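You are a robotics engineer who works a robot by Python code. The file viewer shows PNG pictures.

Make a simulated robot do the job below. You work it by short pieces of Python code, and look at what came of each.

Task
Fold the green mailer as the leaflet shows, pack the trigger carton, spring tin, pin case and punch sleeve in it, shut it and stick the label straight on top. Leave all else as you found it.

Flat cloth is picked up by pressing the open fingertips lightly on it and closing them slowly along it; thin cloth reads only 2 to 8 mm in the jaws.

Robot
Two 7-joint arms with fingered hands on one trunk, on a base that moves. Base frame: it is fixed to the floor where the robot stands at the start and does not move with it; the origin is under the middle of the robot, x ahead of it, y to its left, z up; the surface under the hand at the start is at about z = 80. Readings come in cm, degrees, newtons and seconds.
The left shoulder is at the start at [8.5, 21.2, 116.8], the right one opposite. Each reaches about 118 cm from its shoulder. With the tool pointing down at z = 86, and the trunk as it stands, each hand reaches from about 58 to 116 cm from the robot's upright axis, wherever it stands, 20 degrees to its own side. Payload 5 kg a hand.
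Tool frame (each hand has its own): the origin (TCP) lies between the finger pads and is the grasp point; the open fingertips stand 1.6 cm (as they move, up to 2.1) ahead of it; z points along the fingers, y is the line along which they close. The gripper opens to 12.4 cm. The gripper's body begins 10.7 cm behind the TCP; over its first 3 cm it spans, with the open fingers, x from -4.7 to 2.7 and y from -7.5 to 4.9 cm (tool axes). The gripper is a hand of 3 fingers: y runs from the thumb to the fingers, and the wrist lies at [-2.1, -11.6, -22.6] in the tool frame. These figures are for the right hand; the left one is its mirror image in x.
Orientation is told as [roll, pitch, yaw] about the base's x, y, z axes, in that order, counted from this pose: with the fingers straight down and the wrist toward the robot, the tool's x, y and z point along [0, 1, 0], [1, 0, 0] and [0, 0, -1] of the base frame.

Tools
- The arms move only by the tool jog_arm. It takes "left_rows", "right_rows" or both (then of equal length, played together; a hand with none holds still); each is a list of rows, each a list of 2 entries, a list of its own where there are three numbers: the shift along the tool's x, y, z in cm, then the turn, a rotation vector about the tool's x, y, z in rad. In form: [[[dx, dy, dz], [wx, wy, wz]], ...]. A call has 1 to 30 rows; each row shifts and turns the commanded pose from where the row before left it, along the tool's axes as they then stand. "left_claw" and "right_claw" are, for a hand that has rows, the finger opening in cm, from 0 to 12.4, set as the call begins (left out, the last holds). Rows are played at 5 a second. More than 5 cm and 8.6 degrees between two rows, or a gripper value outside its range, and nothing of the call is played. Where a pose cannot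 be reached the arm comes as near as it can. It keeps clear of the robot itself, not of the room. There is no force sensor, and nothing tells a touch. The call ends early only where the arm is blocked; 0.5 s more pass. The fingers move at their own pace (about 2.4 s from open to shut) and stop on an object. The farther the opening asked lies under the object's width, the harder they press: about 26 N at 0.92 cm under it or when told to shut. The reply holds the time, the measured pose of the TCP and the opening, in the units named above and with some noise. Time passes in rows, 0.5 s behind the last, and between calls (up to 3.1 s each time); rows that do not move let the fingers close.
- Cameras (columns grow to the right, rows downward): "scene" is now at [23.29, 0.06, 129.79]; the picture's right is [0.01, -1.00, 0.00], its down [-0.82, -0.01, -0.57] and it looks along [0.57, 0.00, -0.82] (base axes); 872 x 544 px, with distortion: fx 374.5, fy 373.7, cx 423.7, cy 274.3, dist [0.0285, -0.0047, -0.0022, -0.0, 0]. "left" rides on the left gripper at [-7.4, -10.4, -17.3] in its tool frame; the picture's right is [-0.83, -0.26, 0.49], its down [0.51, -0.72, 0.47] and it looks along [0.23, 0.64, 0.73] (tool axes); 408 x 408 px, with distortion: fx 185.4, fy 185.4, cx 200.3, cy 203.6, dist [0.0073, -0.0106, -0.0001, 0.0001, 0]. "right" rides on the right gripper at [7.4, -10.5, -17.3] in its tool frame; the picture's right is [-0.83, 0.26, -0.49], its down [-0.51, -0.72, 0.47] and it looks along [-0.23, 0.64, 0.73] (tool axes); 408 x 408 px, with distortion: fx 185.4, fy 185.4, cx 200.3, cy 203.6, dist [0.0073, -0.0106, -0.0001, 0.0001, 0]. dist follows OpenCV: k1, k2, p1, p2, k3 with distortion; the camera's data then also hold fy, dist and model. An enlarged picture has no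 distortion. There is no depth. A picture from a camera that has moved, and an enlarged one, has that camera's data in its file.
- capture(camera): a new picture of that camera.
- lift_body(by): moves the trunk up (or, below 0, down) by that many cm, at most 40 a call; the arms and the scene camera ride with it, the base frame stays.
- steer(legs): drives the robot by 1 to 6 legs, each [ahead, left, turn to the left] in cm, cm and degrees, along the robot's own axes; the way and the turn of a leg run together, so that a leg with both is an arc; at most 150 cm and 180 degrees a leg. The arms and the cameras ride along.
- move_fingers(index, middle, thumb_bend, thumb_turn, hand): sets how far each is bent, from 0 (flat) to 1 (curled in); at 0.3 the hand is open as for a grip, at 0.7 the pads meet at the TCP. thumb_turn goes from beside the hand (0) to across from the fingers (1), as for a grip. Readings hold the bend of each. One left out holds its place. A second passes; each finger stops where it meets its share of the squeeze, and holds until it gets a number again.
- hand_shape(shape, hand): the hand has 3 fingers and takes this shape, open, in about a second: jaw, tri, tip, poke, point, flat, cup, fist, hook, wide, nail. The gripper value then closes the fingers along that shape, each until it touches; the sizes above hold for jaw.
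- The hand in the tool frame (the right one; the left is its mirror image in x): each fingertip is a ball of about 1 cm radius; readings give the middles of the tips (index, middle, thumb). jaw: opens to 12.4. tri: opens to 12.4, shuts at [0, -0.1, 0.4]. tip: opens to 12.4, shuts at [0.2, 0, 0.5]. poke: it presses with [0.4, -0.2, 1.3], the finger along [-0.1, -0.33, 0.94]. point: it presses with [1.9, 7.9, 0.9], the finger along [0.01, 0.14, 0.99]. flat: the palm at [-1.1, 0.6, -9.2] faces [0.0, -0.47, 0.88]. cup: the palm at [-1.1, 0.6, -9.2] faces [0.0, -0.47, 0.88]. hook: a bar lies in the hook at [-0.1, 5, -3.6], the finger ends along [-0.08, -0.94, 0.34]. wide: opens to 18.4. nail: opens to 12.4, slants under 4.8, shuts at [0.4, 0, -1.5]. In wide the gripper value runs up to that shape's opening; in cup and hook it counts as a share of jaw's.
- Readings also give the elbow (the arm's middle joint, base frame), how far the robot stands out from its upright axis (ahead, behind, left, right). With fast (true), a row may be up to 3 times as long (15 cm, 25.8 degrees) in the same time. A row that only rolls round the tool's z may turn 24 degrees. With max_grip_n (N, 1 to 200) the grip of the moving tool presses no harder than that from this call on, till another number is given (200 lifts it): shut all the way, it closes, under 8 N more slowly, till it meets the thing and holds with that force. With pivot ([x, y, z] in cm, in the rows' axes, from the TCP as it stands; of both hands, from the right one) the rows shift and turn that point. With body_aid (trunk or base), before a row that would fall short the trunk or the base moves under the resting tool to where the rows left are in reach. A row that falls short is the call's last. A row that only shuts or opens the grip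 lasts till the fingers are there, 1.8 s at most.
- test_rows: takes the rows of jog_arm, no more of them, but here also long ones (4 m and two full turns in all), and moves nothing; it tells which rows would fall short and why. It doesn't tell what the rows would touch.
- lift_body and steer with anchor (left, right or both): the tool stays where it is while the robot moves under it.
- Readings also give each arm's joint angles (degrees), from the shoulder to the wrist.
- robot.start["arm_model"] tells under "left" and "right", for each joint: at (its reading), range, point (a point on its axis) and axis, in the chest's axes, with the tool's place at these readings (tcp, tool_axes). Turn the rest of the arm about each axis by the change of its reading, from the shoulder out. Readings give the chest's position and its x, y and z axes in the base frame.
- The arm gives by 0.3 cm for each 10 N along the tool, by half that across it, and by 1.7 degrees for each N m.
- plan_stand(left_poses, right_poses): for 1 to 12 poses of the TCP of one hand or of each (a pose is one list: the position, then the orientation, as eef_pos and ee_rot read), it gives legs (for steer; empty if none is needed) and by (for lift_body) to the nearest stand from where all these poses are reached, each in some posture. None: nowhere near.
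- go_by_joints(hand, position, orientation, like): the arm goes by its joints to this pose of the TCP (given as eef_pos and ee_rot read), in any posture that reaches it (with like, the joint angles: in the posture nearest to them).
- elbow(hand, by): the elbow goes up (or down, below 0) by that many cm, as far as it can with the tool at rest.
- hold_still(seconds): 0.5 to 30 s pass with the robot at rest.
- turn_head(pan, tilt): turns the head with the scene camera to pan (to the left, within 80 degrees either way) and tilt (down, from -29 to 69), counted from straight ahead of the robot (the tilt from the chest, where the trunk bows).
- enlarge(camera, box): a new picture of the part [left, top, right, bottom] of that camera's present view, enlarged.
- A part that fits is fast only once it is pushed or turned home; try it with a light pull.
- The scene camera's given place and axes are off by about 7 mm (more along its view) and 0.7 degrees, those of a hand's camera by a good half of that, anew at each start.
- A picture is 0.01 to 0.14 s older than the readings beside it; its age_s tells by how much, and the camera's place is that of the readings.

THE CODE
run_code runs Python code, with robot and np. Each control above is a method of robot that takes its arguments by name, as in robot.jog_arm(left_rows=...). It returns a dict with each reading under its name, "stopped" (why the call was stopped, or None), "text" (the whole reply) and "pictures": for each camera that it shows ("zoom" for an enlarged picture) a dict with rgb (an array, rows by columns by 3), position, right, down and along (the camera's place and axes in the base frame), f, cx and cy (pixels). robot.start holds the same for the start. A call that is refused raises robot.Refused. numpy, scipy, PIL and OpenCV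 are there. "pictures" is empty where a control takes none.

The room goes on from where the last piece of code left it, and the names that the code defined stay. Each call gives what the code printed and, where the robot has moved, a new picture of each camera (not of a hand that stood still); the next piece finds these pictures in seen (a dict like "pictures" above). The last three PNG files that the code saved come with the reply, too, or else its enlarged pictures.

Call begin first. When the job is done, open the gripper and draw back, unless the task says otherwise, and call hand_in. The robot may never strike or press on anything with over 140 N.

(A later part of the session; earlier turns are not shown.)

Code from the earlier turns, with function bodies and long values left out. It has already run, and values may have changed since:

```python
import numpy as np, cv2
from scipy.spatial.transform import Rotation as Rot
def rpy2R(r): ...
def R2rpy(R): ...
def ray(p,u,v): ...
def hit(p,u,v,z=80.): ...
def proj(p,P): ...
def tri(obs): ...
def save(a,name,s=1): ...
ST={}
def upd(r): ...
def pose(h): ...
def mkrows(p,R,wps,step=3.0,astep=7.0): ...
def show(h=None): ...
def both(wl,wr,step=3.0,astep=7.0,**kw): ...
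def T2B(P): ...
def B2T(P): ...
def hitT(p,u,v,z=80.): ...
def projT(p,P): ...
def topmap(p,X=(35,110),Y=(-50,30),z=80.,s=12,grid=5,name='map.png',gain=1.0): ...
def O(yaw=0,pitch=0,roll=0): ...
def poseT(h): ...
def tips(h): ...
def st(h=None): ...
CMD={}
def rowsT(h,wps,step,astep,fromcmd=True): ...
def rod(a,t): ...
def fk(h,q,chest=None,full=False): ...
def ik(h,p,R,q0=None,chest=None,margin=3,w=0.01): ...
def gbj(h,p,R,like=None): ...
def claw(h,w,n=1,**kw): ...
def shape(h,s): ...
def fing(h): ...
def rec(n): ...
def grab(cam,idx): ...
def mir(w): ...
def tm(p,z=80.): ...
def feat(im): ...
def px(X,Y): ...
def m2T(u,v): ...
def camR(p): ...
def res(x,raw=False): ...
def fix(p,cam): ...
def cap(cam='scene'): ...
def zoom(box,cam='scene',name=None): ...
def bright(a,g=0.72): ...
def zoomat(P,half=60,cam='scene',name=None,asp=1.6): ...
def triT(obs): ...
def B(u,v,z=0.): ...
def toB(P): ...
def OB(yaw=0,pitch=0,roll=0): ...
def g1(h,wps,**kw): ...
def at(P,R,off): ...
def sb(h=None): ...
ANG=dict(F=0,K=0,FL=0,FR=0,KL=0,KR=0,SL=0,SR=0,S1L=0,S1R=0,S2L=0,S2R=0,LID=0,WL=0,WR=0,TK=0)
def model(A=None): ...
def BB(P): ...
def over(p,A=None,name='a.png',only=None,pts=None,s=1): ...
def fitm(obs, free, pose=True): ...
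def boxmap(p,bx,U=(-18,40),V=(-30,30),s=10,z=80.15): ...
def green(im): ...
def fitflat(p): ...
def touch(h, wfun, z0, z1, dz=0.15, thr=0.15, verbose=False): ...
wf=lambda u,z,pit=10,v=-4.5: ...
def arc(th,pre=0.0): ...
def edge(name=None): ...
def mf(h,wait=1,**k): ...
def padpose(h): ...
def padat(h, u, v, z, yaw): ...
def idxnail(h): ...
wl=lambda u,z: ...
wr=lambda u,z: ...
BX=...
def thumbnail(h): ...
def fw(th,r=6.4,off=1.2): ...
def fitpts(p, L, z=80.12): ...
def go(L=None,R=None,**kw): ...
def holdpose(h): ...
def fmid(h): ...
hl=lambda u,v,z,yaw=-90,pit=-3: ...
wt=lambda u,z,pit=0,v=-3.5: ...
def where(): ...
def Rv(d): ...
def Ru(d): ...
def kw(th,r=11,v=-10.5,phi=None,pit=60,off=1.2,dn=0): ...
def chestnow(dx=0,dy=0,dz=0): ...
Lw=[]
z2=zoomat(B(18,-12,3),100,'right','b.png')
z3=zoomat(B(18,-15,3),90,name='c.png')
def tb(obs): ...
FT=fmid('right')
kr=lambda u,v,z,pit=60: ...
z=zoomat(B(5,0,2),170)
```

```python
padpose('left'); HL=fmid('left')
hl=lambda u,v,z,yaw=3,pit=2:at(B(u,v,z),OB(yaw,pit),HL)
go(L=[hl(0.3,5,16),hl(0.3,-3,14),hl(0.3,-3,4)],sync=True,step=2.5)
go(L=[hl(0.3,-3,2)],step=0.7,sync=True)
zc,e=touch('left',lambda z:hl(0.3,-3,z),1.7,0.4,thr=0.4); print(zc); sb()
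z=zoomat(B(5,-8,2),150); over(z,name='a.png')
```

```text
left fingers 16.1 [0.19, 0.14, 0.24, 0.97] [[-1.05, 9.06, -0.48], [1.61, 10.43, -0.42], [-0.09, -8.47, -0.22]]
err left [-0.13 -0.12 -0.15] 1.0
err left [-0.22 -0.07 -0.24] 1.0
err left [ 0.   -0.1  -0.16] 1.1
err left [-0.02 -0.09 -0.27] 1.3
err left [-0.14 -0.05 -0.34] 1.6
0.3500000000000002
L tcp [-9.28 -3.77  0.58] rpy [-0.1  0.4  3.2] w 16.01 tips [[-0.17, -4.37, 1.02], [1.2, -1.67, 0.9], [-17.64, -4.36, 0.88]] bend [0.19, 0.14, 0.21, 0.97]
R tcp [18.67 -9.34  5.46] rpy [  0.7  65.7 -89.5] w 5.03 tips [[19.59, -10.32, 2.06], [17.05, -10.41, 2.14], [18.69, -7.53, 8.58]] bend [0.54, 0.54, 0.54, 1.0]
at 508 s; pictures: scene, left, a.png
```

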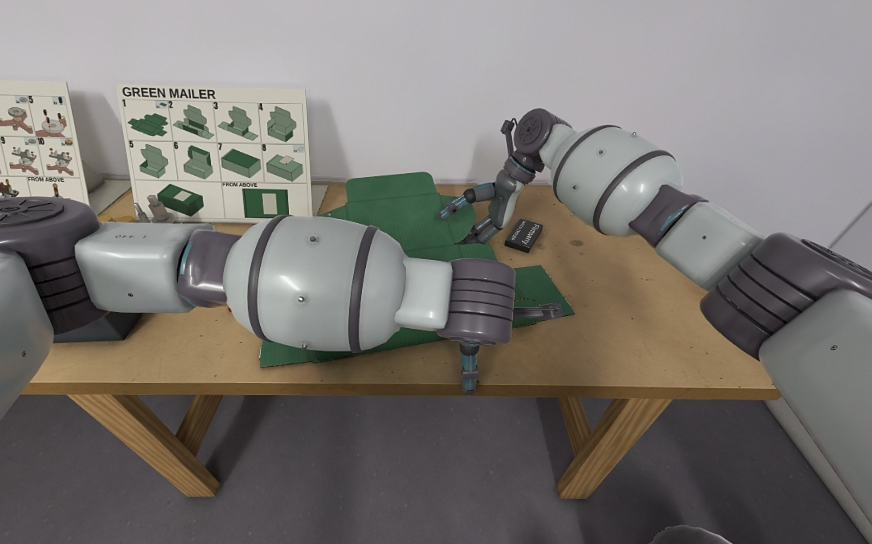

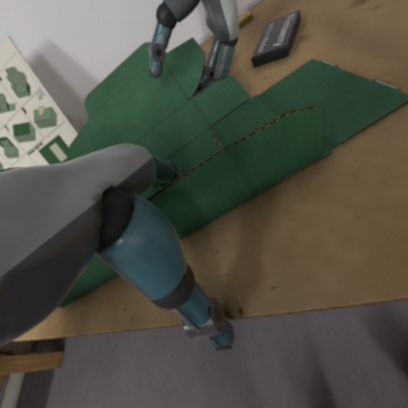

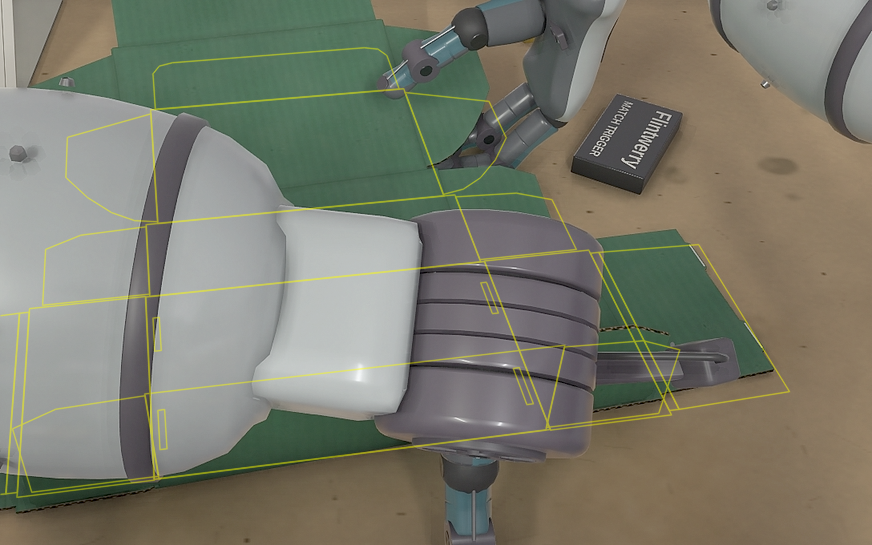

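```python
fitm([(z,'S2R',2,675,230),(z,'S2R',1,773,372),(z,'SL',1,17,511)],[]); sb()
def kw(th,r=10.8,v=-9.3,phi=None,pit=60,off=1.2,dn=0):
    t=np.radians(th); P=B(7.8+r*np.cos(t)+off*np.sin(t),v,0.1+r*np.sin(t)-off*np.cos(t))
    return at(P,Ru(-dn)@Rv(th if phi is None else phi)@OB(-90,pit),FT)
W=[kw(th,v=v,phi=phi,pit=pit,dn=dn) for th,v,phi,pit,dn in [(22,-10.5,8,70,0),(30,-10,20,75,0),(40,-9.3,30,80,0),(50,-9,40,83,3),(60,-9,50,85,5)]]
go(R=W,test=True)
go(R=W,step=0.8,astep=4); sb()
z=zoomat(B(12,-8,10),130); over(z,{'K':60},name='a.png')
```

```text
c [ 57.57 -20.58] a 13.02 {} res [ 1. -0.  1. -2. -2.  0.]
L tcp [-9.67 -3.72  0.58] rpy [-0.1  0.4 -0.1] w 16.01 tips [[-0.61, -4.85, 1.02], [0.91, -2.24, 0.9], [-18.05, -3.82, 0.88]] bend [0.19, 0.14, 0.21, 0.97]
R tcp [ 17.91 -10.92   5.46] rpy [  0.7  65.7 -92.8] w 5.03 tips [[18.77, -11.95, 2.06], [16.23, -11.88, 2.14], [18.03, -9.11, 8.58]] bend [0.54, 0.54, 0.54, 1.0]
every row is in reach
right fingertips at the last pose, as now bent (base frame): [[78.5, 5.2, 89.8], [77.3, 4.1, 87.9], [73.1, 2.4, 93.6]]
L tcp [-9.47 -3.62  0.64] rpy [ 0.   0.5 -0.1] w 16.13 tips [[-0.3, -4.78, 1.21], [1.37, -1.9, 1.18], [-17.85, -3.72, 0.95]] bend [0.19, 0.13, 0.21, 0.98]
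R tcp [11.75 -8.96 11.35] rpy [ 79.   38.9 -10.8] w 4.96 tips [[15.01, -8.93, 9.78], [13.39, -9.05, 7.79], [9.04, -8.06, 13.57]] bend [0.54, 0.54, 0.54, 1.0]
at 512 s; pictures: scene, right, a.png
```

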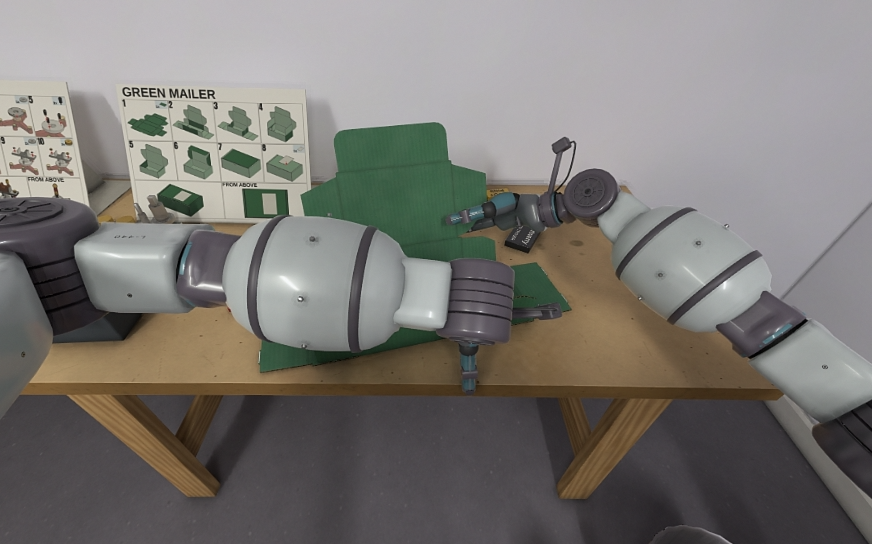

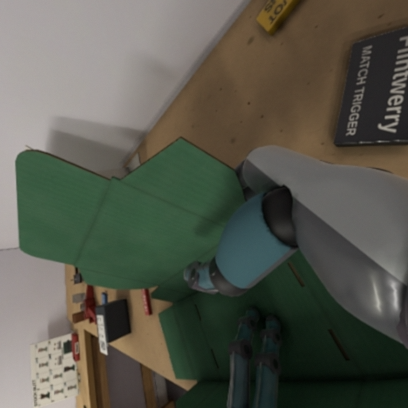

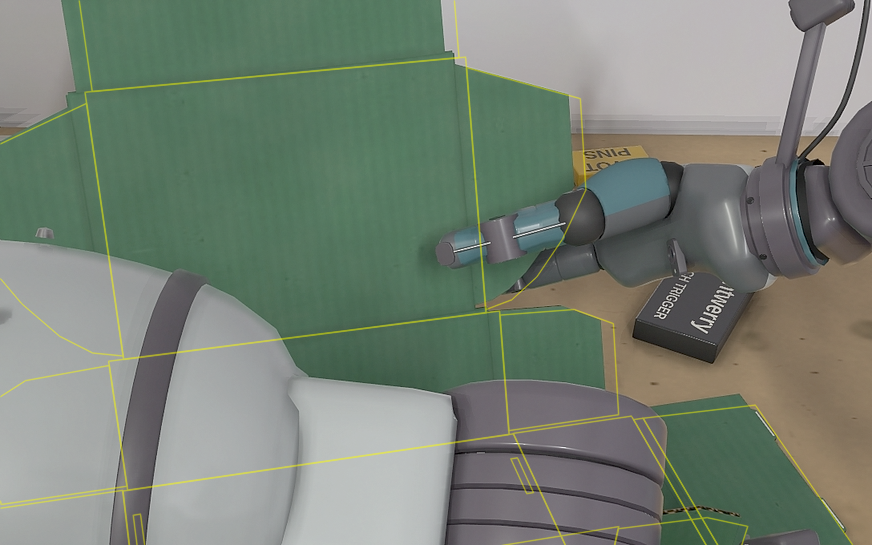

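```python
FT=np.array([-0.34,2.3,0.5])
W=[kw(th,v=v,phi=phi,pit=pit,dn=dn) for th,v,phi,pit,dn in [(62,-9,52,86,6),(70,-9,60,87,10),(80,-9,68,88,14),(90,-9,76,90,18),(98,-9,82,90,20),(105,-9,88,90,22)]]
go(R=W,test=True)
go(R=W[:1],step=0.3,astep=1,right_claw=2.6); 
go(R=W[1:],step=0.8,astep=4); sb()
z=zoomat(B(6,-8,10),130); over(z,{'K':105},name='a.png')
```

```text
every row is in reach
right fingertips at the last pose, as now bent (base frame): [[71.9, 1.0, 91.9], [72.5, 0.3, 89.6], [66.4, -3.4, 91.4]]
L tcp [-9.7  -3.73  0.48] rpy [-0.4  1.  -0.2] w 16.44 tips [[-0.28, -5.12, 1.03], [1.56, -2.38, 1.22], [-18.07, -3.81, 0.87]] bend [0.18, 0.1, 0.22, 0.98]
R tcp [ 3.92 -9.18 11.39] rpy [67.9  1.9 -1. ] w 2.49 tips [[6.12, -8.43, 11.98], [6.04, -9.43, 9.83], [1.53, -8.79, 11.34]] bend [0.61, 0.63, 0.62, 1.0]
at 516 s; pictures: scene, right, a.png
```

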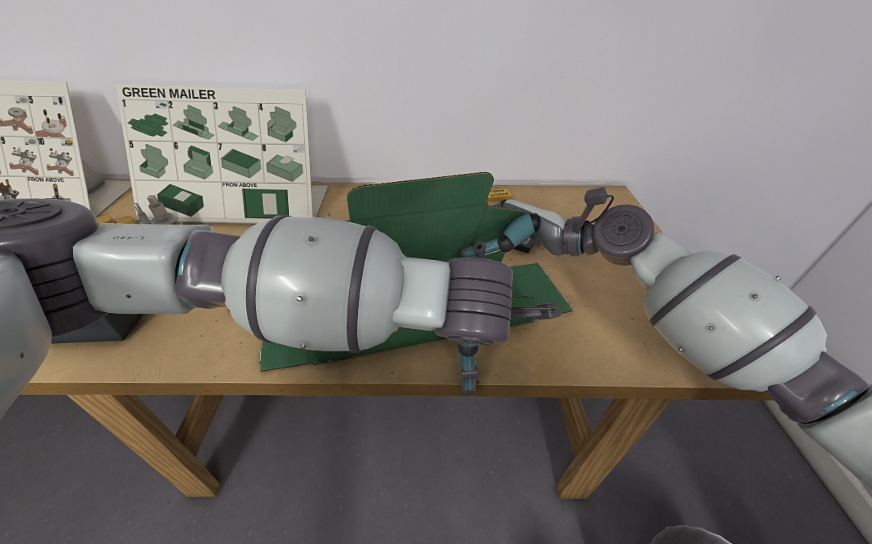

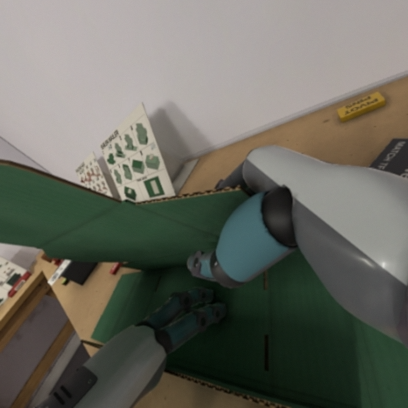

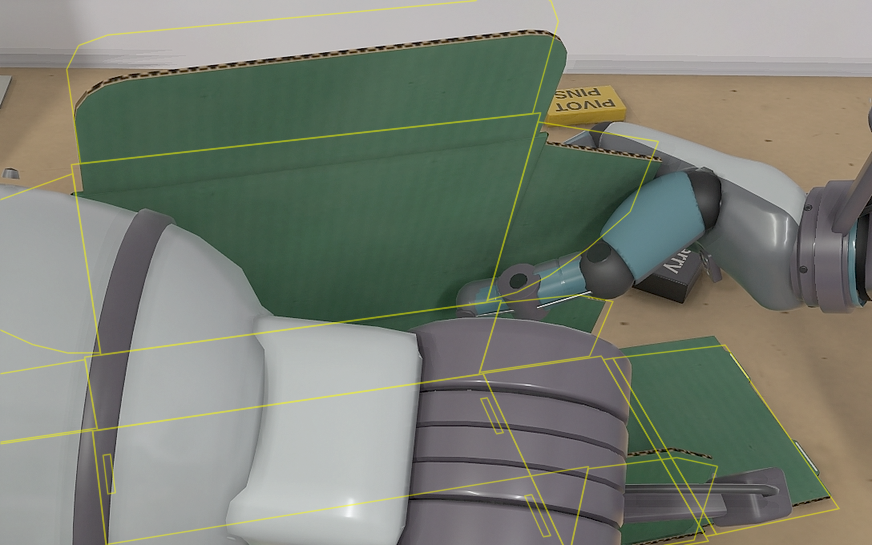

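```python
W=[kw(th,r=10.4,v=v,phi=phi,pit=pit,dn=dn) for th,v,phi,pit,dn in [(112,-9.2,93,90,24),(120,-9.5,98,90,25)]]
go(R=W,step=0.6,astep=3); sb()
z=zoomat(B(0,-6,12),130); over(z,{'K':118,'LID':8},name='a.png')
```

```text
L tcp [-9.6  -3.65  0.37] rpy [-0.2  1.2 -0.2] w 16.45 tips [[-0.22, -5.13, 1.03], [1.84, -2.5, 0.97], [-17.98, -3.73, 0.79]] bend [0.19, 0.1, 0.24, 0.98]
R tcp [ 1.31 -9.74  9.94] rpy [64.8 -7.6  3.4] w 2.64 tips [[3.33, -8.8, 10.84], [3.99, -9.77, 8.73], [-1.06, -9.54, 9.48]] bend [0.61, 0.6, 0.61, 1.0]
at 518 s; pictures: scene, right, a.png
```

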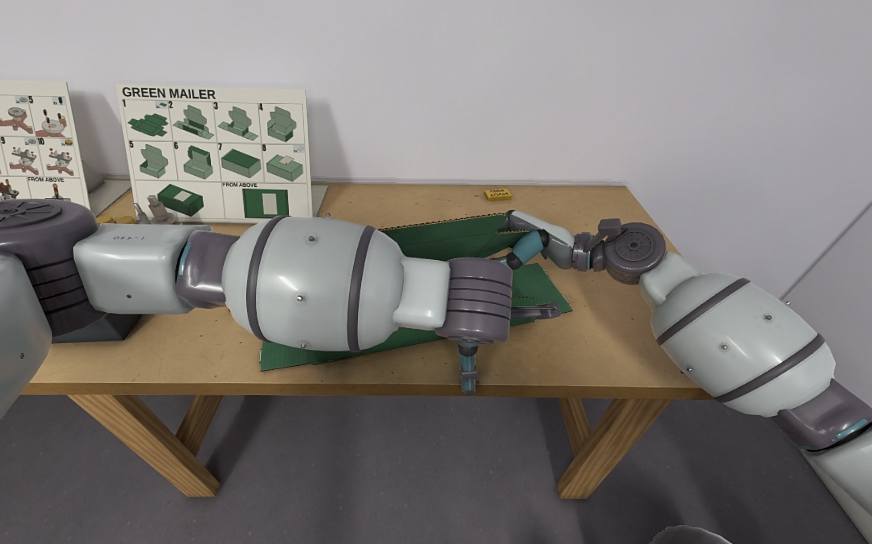

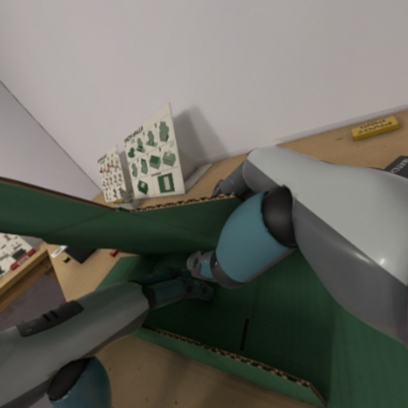

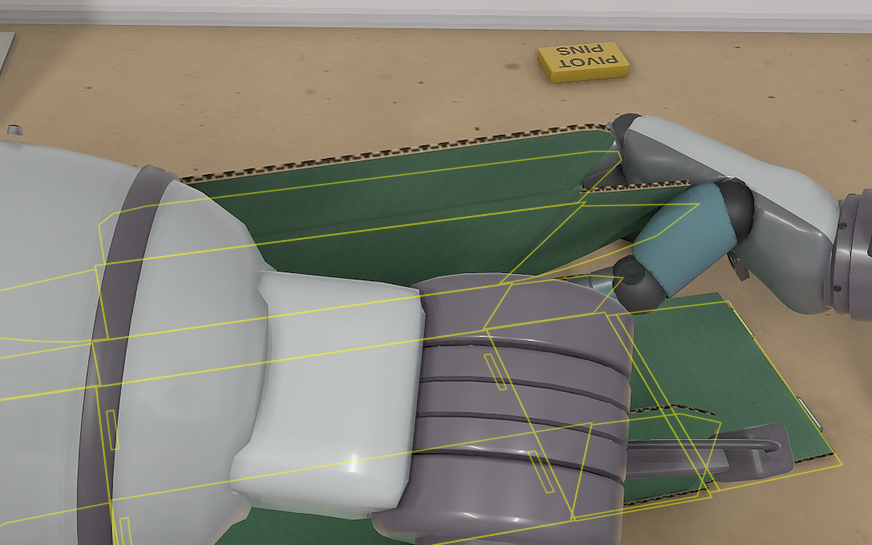

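```python
W=[kw(th,r=10.2,v=v,phi=phi,pit=pit,dn=dn) for th,v,phi,pit,dn in [(126,-9.7,108,90,26),(131,-9.9,114,90,27)]]
go(R=W,step=0.6,astep=3); sb()
zz=zoomat(B(0,-6,12),130); over(zz,{'K':128,'LID':4},name='a.png')
z2=cap('right'); save(bright(z2['rgb']),'b.png',1.5)
W=[kw(th,r=10.6,v=v,phi=phi,pit=pit,dn=dn) for th,v,phi,pit,dn in [(120,-9.5,104,90,25),(105,-9.5,92,90,22),(90,-9.5,84,90,20),(80,-9.5,80,90,18)]]
go(R=W,step=0.8,astep=4)
z=zoomat(B(6,-6,12),130); over(z,{'K':90},name='c.png')
```

```text
err right [-0.04 -0.14 -0.29] 0.5
L tcp [-9.75 -3.56  0.38] rpy [-0.2  1.3 -0.5] w 16.44 tips [[-0.37, -5.14, 1.13], [1.54, -2.36, 1.1], [-18.13, -3.61, 0.81]] bend [0.19, 0.1, 0.24, 0.98]
R tcp [ -0.15 -10.51   8.55] rpy [ 60.8 -21.7  11.3] w 2.56 tips [[1.57, -9.32, 9.81], [2.66, -10.23, 8.01], [-2.33, -10.61, 7.51]] bend [0.61, 0.61, 0.62, 1.0]
at 523 s; pictures: scene, right, left, a.png, b.png, c.png
```

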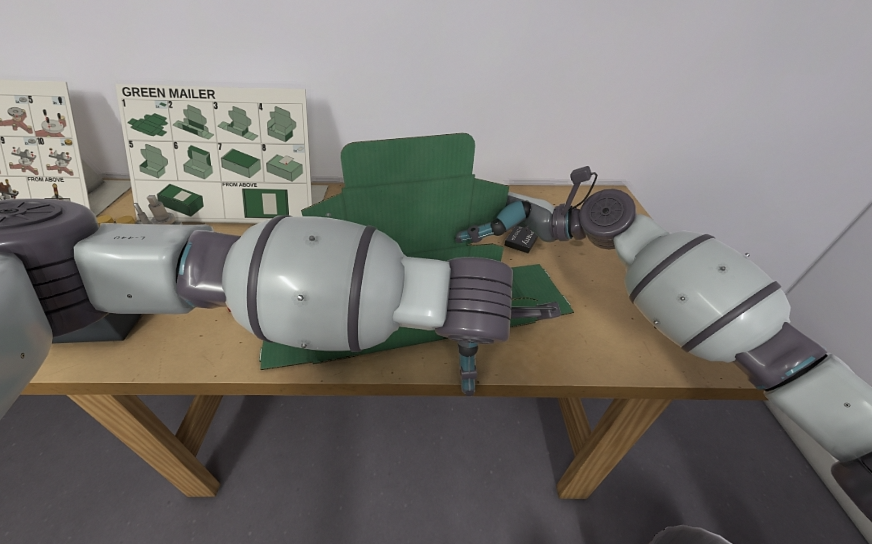

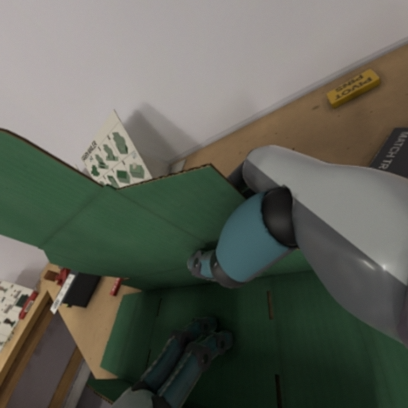

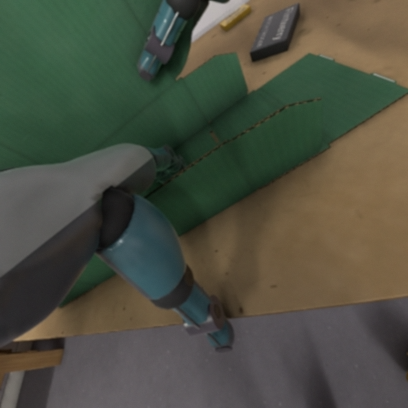

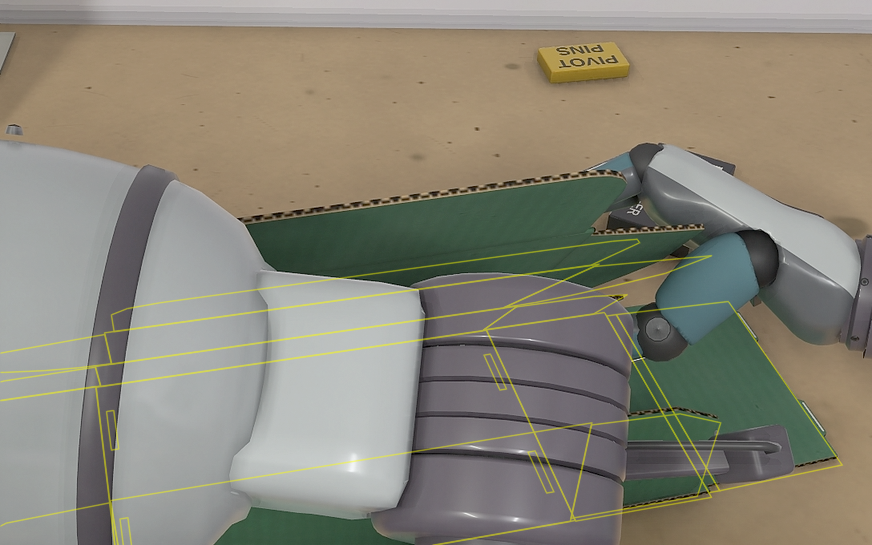

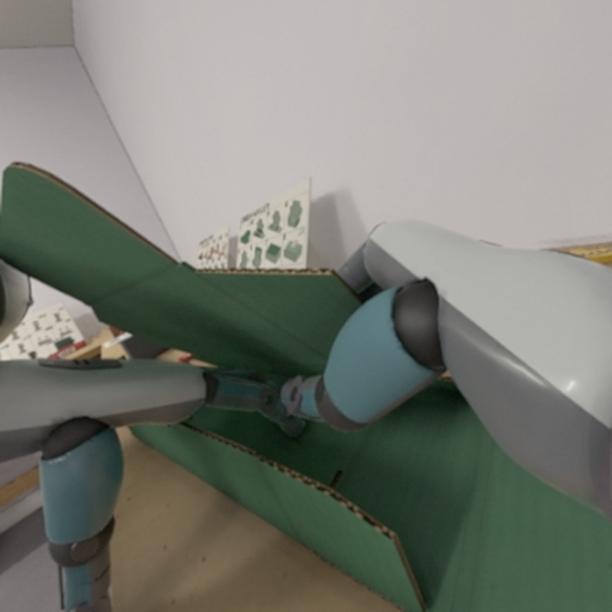

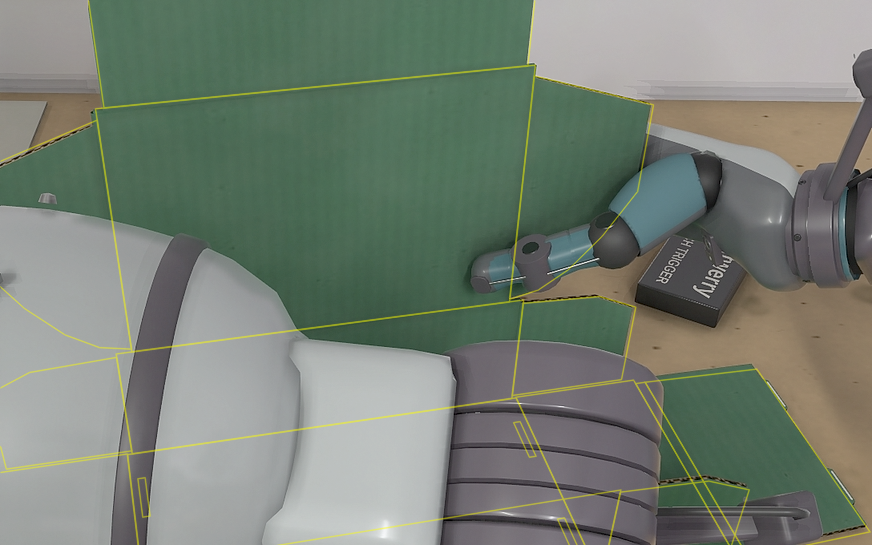

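```python
go(R=[kw(82,r=10.6,v=-16,phi=82,pit=90,dn=18),kw(82,r=13,v=-26,phi=82,pit=90,dn=25)],step=1.5)
go(R=[(B(0,-36,18),OB(20))],step=2)
go(L=[hl(0.3,-3,5),hl(-1,-3,12),hl(-3,10,16),hl(-2,28,18,yaw=-25)],step=2)
z=zoomat(B(3,0,10),170); over(z,{'K':90},name='a.png')
```

```text
err left [-0.25 -0.25  0.37] 0.6
at 534 s; pictures: scene, right, left, a.png
```

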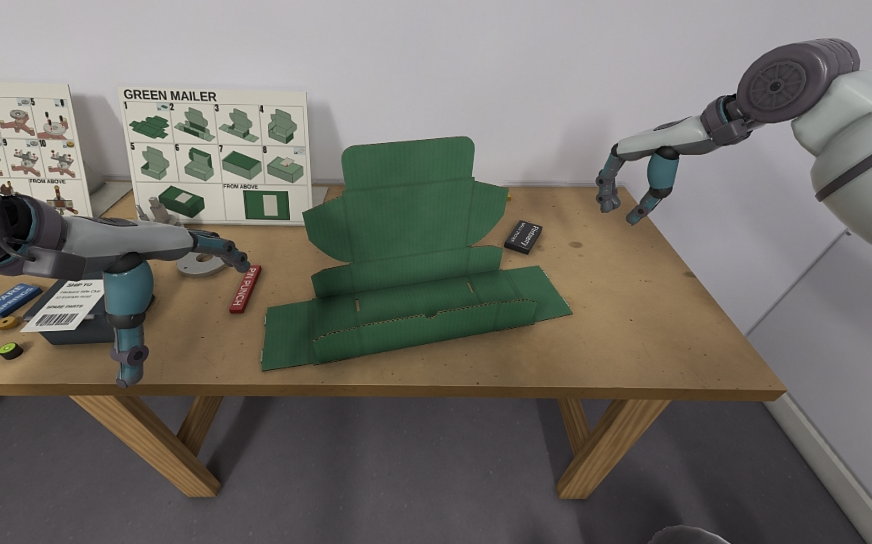

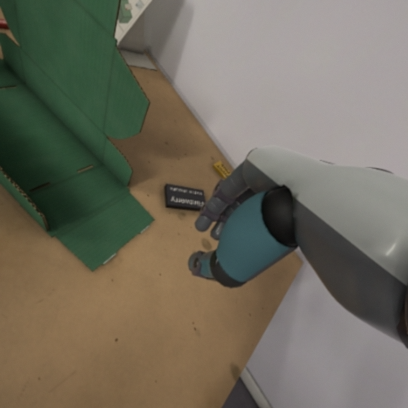

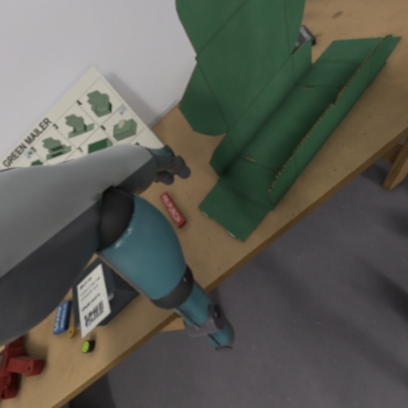

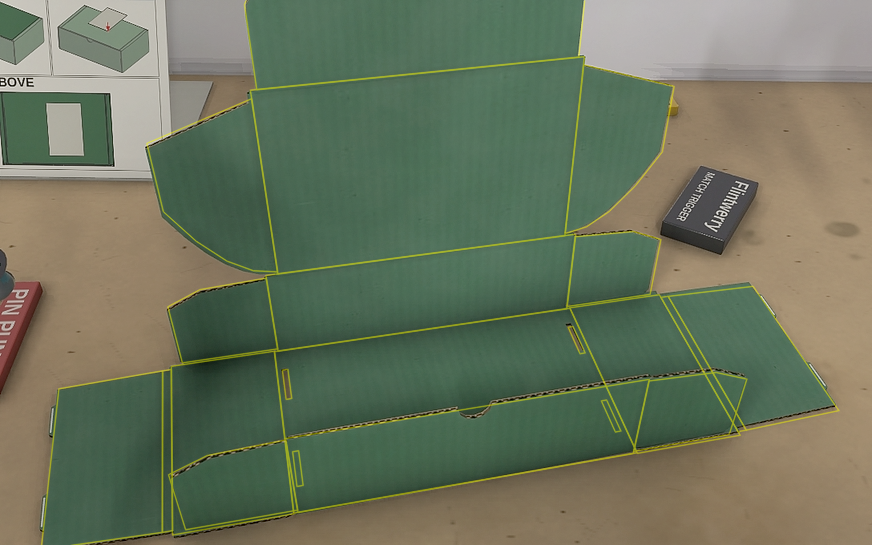

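```python
ANG['K']=90;ANG['F']=90
fitm([(z,'S2R',2,751,283),(z,'S2R',1,836,406),(z,'S2L',2,58,388),(z,'F',1,286,437),(z,'F',2,648,376),(z,'K',1,266,275),(z,'K',2,575,233),(z,'LID',1,249,90),(z,'LID',2,584,56)],['F','K','LID'])
def carry(h,c1,a1,lift=0.4,v=0.2):
    global BX
    g1(h,[(B(-7.8,v,14),OB(0))],sync=True,**{h+'_claw':4}); g1(h,[(B(-7.8,v,5),OB(0))],sync=True,step=1.5)
    claw(h,0,6,max_grip_n=20)
    c0,a0=BX['c'].copy(),BX['a']; W=[(B(-7.8,v,5+lift),OB(0))]
    n=int(max(np.linalg.norm(np.array(c1)-c0)/0.7,abs(a1-a0)/1.2,1))
    for t in np.linspace(0,1,n+1)[1:]:
        BX={'c':c0+(np.array(c1)-c0)*t,'a':a0+(a1-a0)*t}; W.append((B(-7.8,v,5+lift),OB(0)))
    W.append((B(-7.8,v,5),OB(0))); g1(h,W,step=1)
    claw(h,4,5); g1(h,[(B(-7.8,v,15),OB(0))],step=2)
go(R=[(B(-10,-18,17),OB(0))],sync=True)
carry('right',[60,-26],-1.0)
go(R=[(B(-4,-32,18),OB(30))])
z=zoomat(B(0,0,7),170); over(z,name='a.png')
```

```text
c [ 57.8  -20.56] a 13.32 {'F': np.float64(89.0), 'K': np.float64(91.4), 'LID': np.float64(-1.2)} res [-0. -0.  1.  0.  0. -0. -0. -0.  1.  0. -1.  0. -0.  0.  1.  0. -0. -0.]
at 553 s; pictures: scene, right, a.png
```

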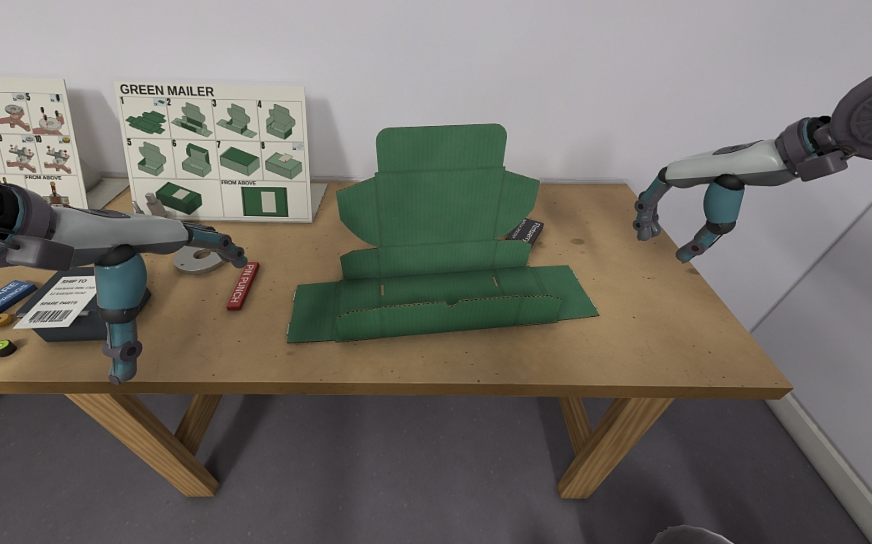

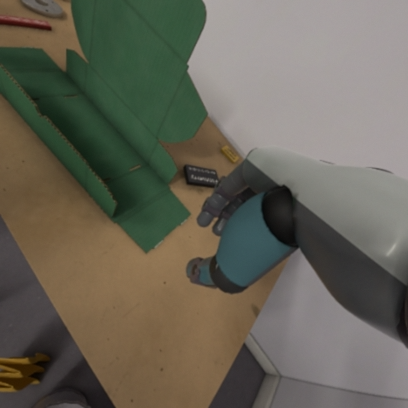

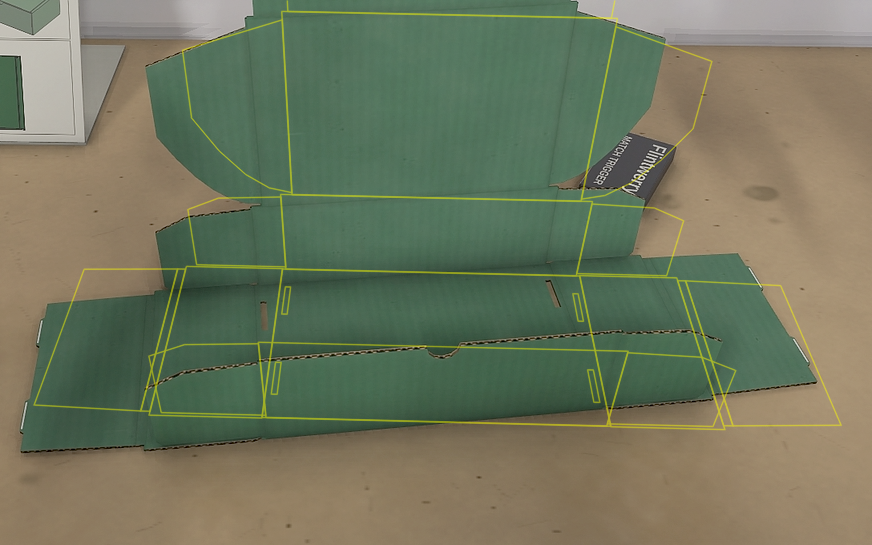

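```python
fitm([(z,'S2R',2,738,254),(z,'S2R',1,816,381),(z,'S2L',2,48,304),(z,'S2L',1,21,450),(z,'F',1,253,363),(z,'K',1,250,208)],['F','K'])
go(R=[(B(-10,-18,17),OB(0))],sync=True)
carry('right',[60,-27.2],-8.0)
go(R=[(B(-4,-32,18),OB(30))])
BX={'c':np.array([60,-26.]),'a':0.}
z=zoomat(B(0,0,7),170); over(z,name='a.png')
```

```text
c [ 59.95 -24.84] a 7.04 {'F': np.float64(87.6), 'K': np.float64(91.5)} res [-0. -0.  0.  1. -1. -1. -2. -0.  3. -0. -0.  0.]
err right [-0.    0.3  -0.01] 0.4
err right [-0.25 -0.16  0.12] 0.3
at 570 s; pictures: scene, right, a.png
```

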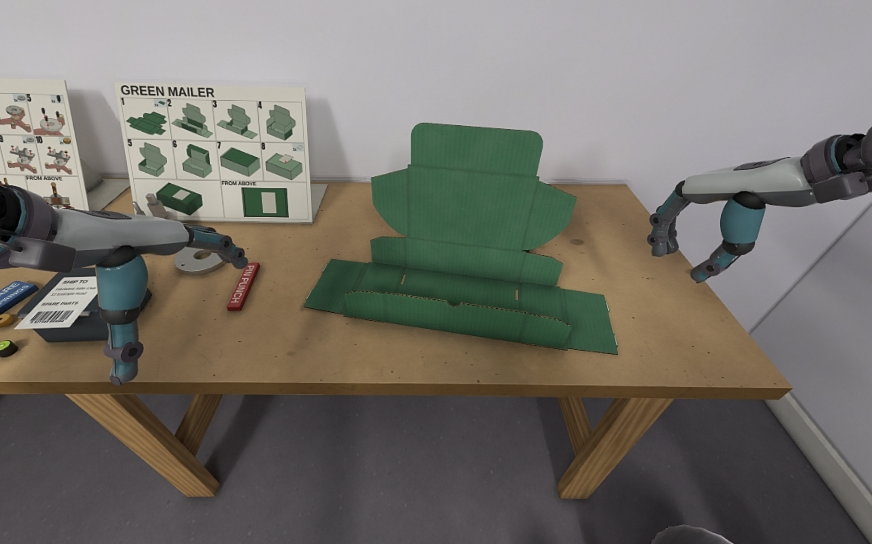

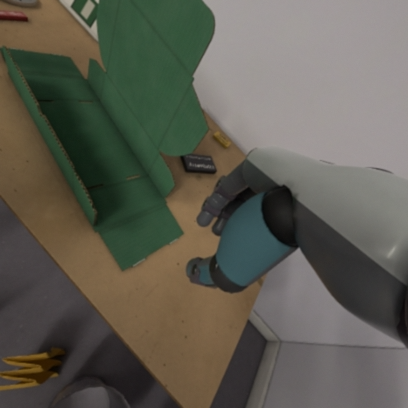

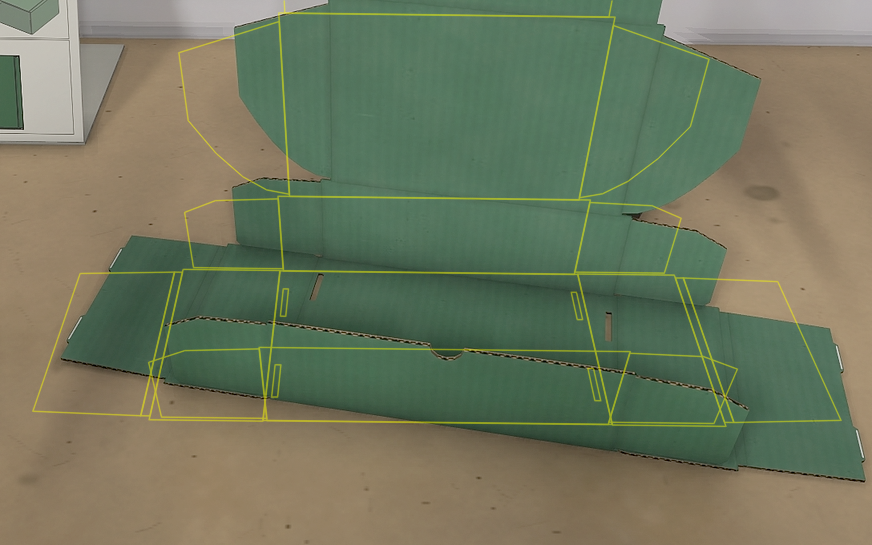

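```python
from scipy.optimize import minimize
def gmask(rgb):
    g=rgb.astype(np.float32)+1; R_,G_,B_=g[...,0],g[...,1],g[...,2]
    gr=(G_>1.2*R_)&(G_>1.08*B_)
    tab=(R_>1.08*G_)&(G_>1.12*B_)&(R_>55)
    wall=(np.abs(R_-G_)<12)&(B_>G_)&(G_>125)
    return gr,(tab|wall)
def autofit(ps,free=(),pose=True,iters=400,quiet=False):
    if isinstance(ps,dict): ps=[ps]
    Ms=[]
    for p in ps:
        gr,bg=gmask(p['rgb']); bg=cv2.morphologyEx(bg.astype(np.uint8),cv2.MORPH_OPEN,np.ones((3,3)))>0
        Ms.append(gr.astype(np.float32)-bg.astype(np.float32))
    free=list(free); x0=np.r_[BX['c'],BX['a'],[ANG[k] for k in free]]; sc=np.r_[1,1,2,[6]*len(free)]
    def f(y):
        x=x0+y*sc
        if pose: BX['c']=x[:2].copy();BX['a']=float(x[2])
        M=model(dict(zip(free,x[3:]))); tot=0
        polys=[v[1] for k,v in M.items() if not k.startswith('slot')]; allp=BB(np.vstack(polys)); idx=np.cumsum([0]+[len(q) for q in polys])
        for p,m in zip(ps,Ms):
            uv=np.clip(projT(p,allp),-3000,3000); im=np.zeros(m.shape,np.uint8)
            for i in range(len(polys)): cv2.fillPoly(im,[np.round(uv[idx[i]:idx[i+1]]*16).astype(np.int32)],1,cv2.LINE_8,4)
            tot-=float((m*im).sum())
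        return tot+ (0 if pose else (y[:3]**2).sum())+0.5*(y[3:]**2).sum()
    y=np.zeros(len(x0))
    for s in (1.5,0.4):
        y=minimize(f,y,method='Nelder-Mead',options=dict(initial_simplex=np.vstack([y,y+s*np.eye(len(y))]),maxfev=iters,xatol=0.01,fatol=1)).x
    f(y); ANG.update({k:float(v) for k,v in zip(free,(x0+y*sc)[3:])})
    if not quiet: print('c',BX['c'],'a',round(BX['a'],2),{k:round(ANG[k],1) for k in free})
BX['a']=-10
autofit(z,['F','K']); 
h='right'
go(R=[(B(-10,-18,17),OB(0)),(B(-7.8,0.2,14),OB(0))],sync=True); go(R=[(B(-7.8,0.2,5),OB(0))],sync=True,step=1.5)
claw(h,0,6,max_grip_n=20)
for it in range(3):
    z=zoomat(B(0,0,7),170); autofit(z)
    p,R=CMD[h]; tgt=np.array([60,-26.]); da=-BX['a']
    if abs(da)<1 and np.linalg.norm(tgt-BX['c'])<1: break
    Rz=Rot.from_euler('z',da,degrees=True).as_matrix(); p1=np.r_[tgt,80]+Rz@(p-B(0,0,0)); p1[2]=85.3
    go(R=[(p1,Rz@R)],step=0.6,astep=1.2); BX={'c':tgt,'a':0.}
p,R=CMD[h]; p=p.copy(); p[2]=85; go(R=[(p,R)]); claw(h,4,5); go(R=[(p+[0,0,10],R),(B(-4,-32,18),OB(30))])
z=zoomat(B(0,0,7),170); autofit(z,['F','K']); over(z,name='a.png')
```

```text
c [ 59.75 -27.5 ] a -10.28 {'F': 87.6, 'K': 88.9}
err right [-0.1   0.24 -0.16] 0.4
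c [ 59.87 -27.88] a -12.41 {}
c [ 60.09 -26.78] a -5.82 {}
c [ 60.01 -26.02] a 0.33 {}
c [ 59.71 -26.03] a 0.51 {'F': 87.6, 'K': 88.4}
at 588 s; pictures: scene, right, a.png
```

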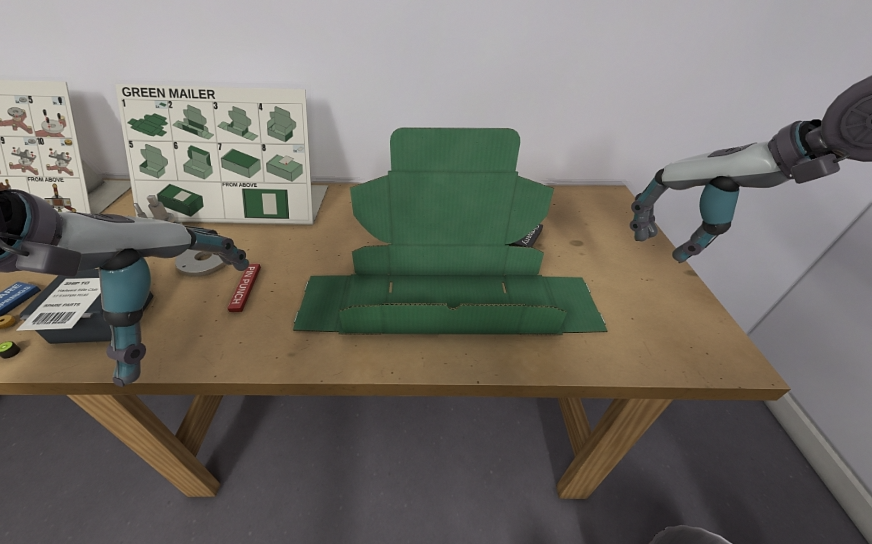

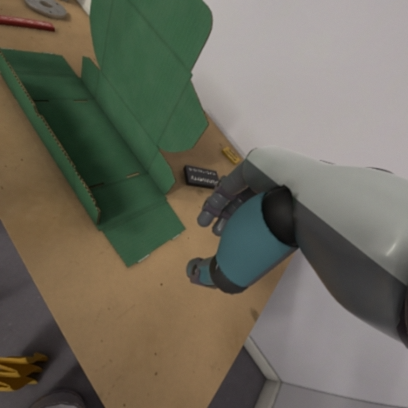

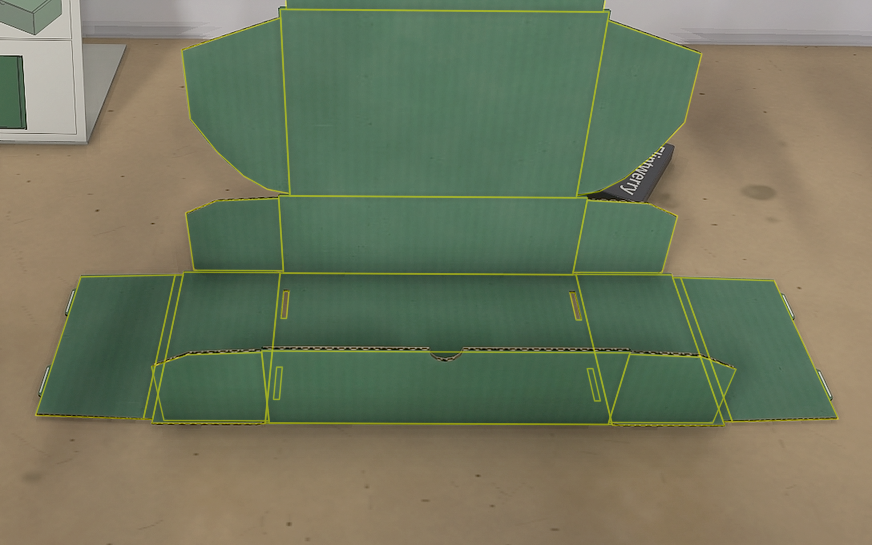

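```python
r=upd(robot.steer(legs=[[0,-4.5,0]],anchor='both')); CMD.clear(); where()
shape('right','poke'); upd(robot.hold_still(seconds=1.5)); fing('right'); fing('left')
PK=np.array(ST['right_fingertips'][0])
def hold(h,u,v,yaw,pit=3,thr=0.3,zs=14):
    H=fmid(h); f=lambda z:at(B(u,v,z),OB(yaw,pit),H)
    g1(h,[f(zs),f(3)],sync=True,step=2.5)
    zc,e=touch(h,f,1.75,0.35,dz=0.2,thr=thr); print('hold',round(zc,2),round(e,2)); return f
fl=hold('left',0.5,0,-80)
def earw(s,fb,th,off_t,z=3.6,r=5.7,off=1.2,pit=-40,yaw=90):
    # s=+1 left, -1 right ; fb=+1 back, -1 front
    t=np.radians(th); u=fb*(7.8-r*np.sin(t)+off*np.cos(t)); v=s*(11.87+r*np.cos(t)+off*np.sin(t))
    return at(B(u,v,z),OB(-s*yaw,pit),off_t)
W=[earw(-1,-1,t,PK,yaw=80) for t in (-12,0,20,40,60,80,100,120,130)]
go(R=[at(B(-11,-24,13),OB(80,-40),PK)]+W,test=True)
```

```text
robot [-14.79 -25.22] 0.3000000000000007 cam [  9.28 -25.43 132.97]
right poke 0.0 [0.71, 0.93, 1.0, 1.0] [[0.41, 0.16, 0.41], [-1.28, -0.44, -5.59], [0.89, -0.39, -5.03]]
left fingers 16.82 [0.17, 0.12, 0.25, 0.98] [[-1.86, 9.72, -1.29], [1.01, 10.96, -0.86], [-0.12, -8.38, -0.24]]
err left [-0.04 -0.04 -0.33] 0.8
err left [-0.1  -0.07 -0.49] 0.9
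err left [-0.16  0.05 -0.62] 0.9
hold 0.55 0.39
every row is in reach
right fingertips at the last pose, as now bent (base frame): [[66.4, -9.9, 83.6], [69.0, -13.7, 87.8], [66.8, -13.8, 87.3]]
at 603 s; pictures: scene, right, left
```

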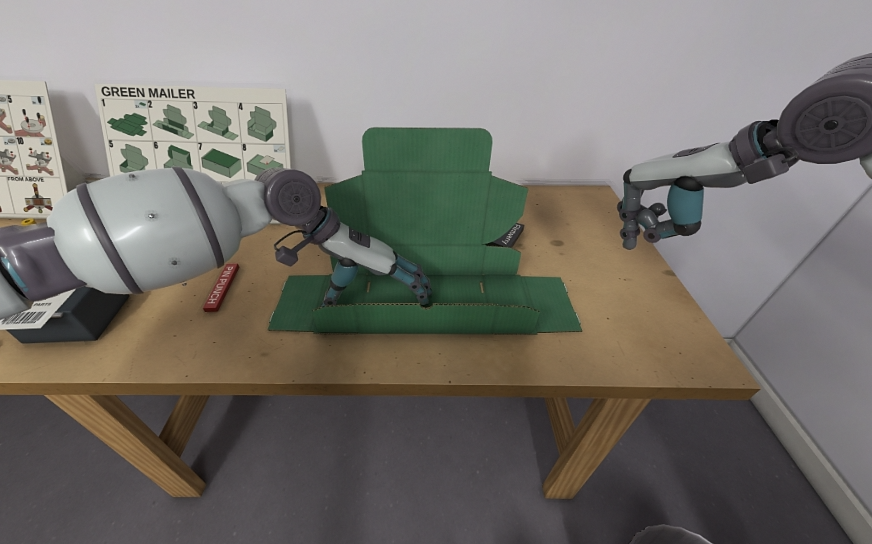

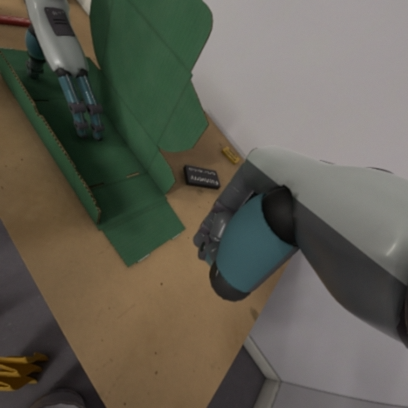

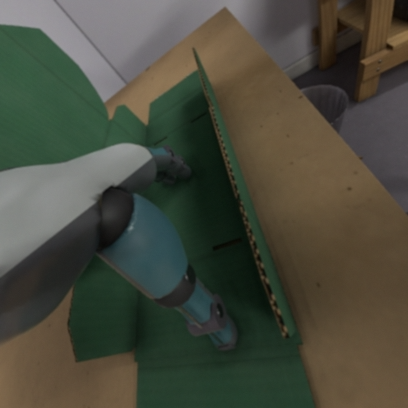

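```python
ew=lambda t,**k:earw(-1,-1,t,PK,**{**dict(yaw=80,pit=-30,z=4.4),**k})
go(R=[at(B(-11,-24,14),OB(80,-30),PK),ew(-15,z=10),ew(-15)],sync=True)
go(R=[ew(t) for t in (-5,10,25,40,55,70,85,100,115,130)],step=0.8,sync=True); sb('right')
zz=zoomat(B(-3,-10,4),70); over(zz,{'FR':130},name='a.png')
go(R=[ew(t) for t in (115,100,85,72)]+[ew(70,off=3,z=5),ew(70,off=5,z=11)],step=1.2)
z=zoomat(B(-3,-10,4),70); over(z,{'FR':90},name='b.png')
```

```text
R tcp [-2.27 -9.72  4.45] rpy [ -0.1 -30.4  79.8] w 0.0 tips [[-2.66, -9.35, 4.13], [-1.58, -13.1, 9.05], [-3.63, -12.56, 8.53]] bend [0.71, 0.93, 1.0, 1.0]
at 615 s; pictures: scene, right, a.png, b.png
```

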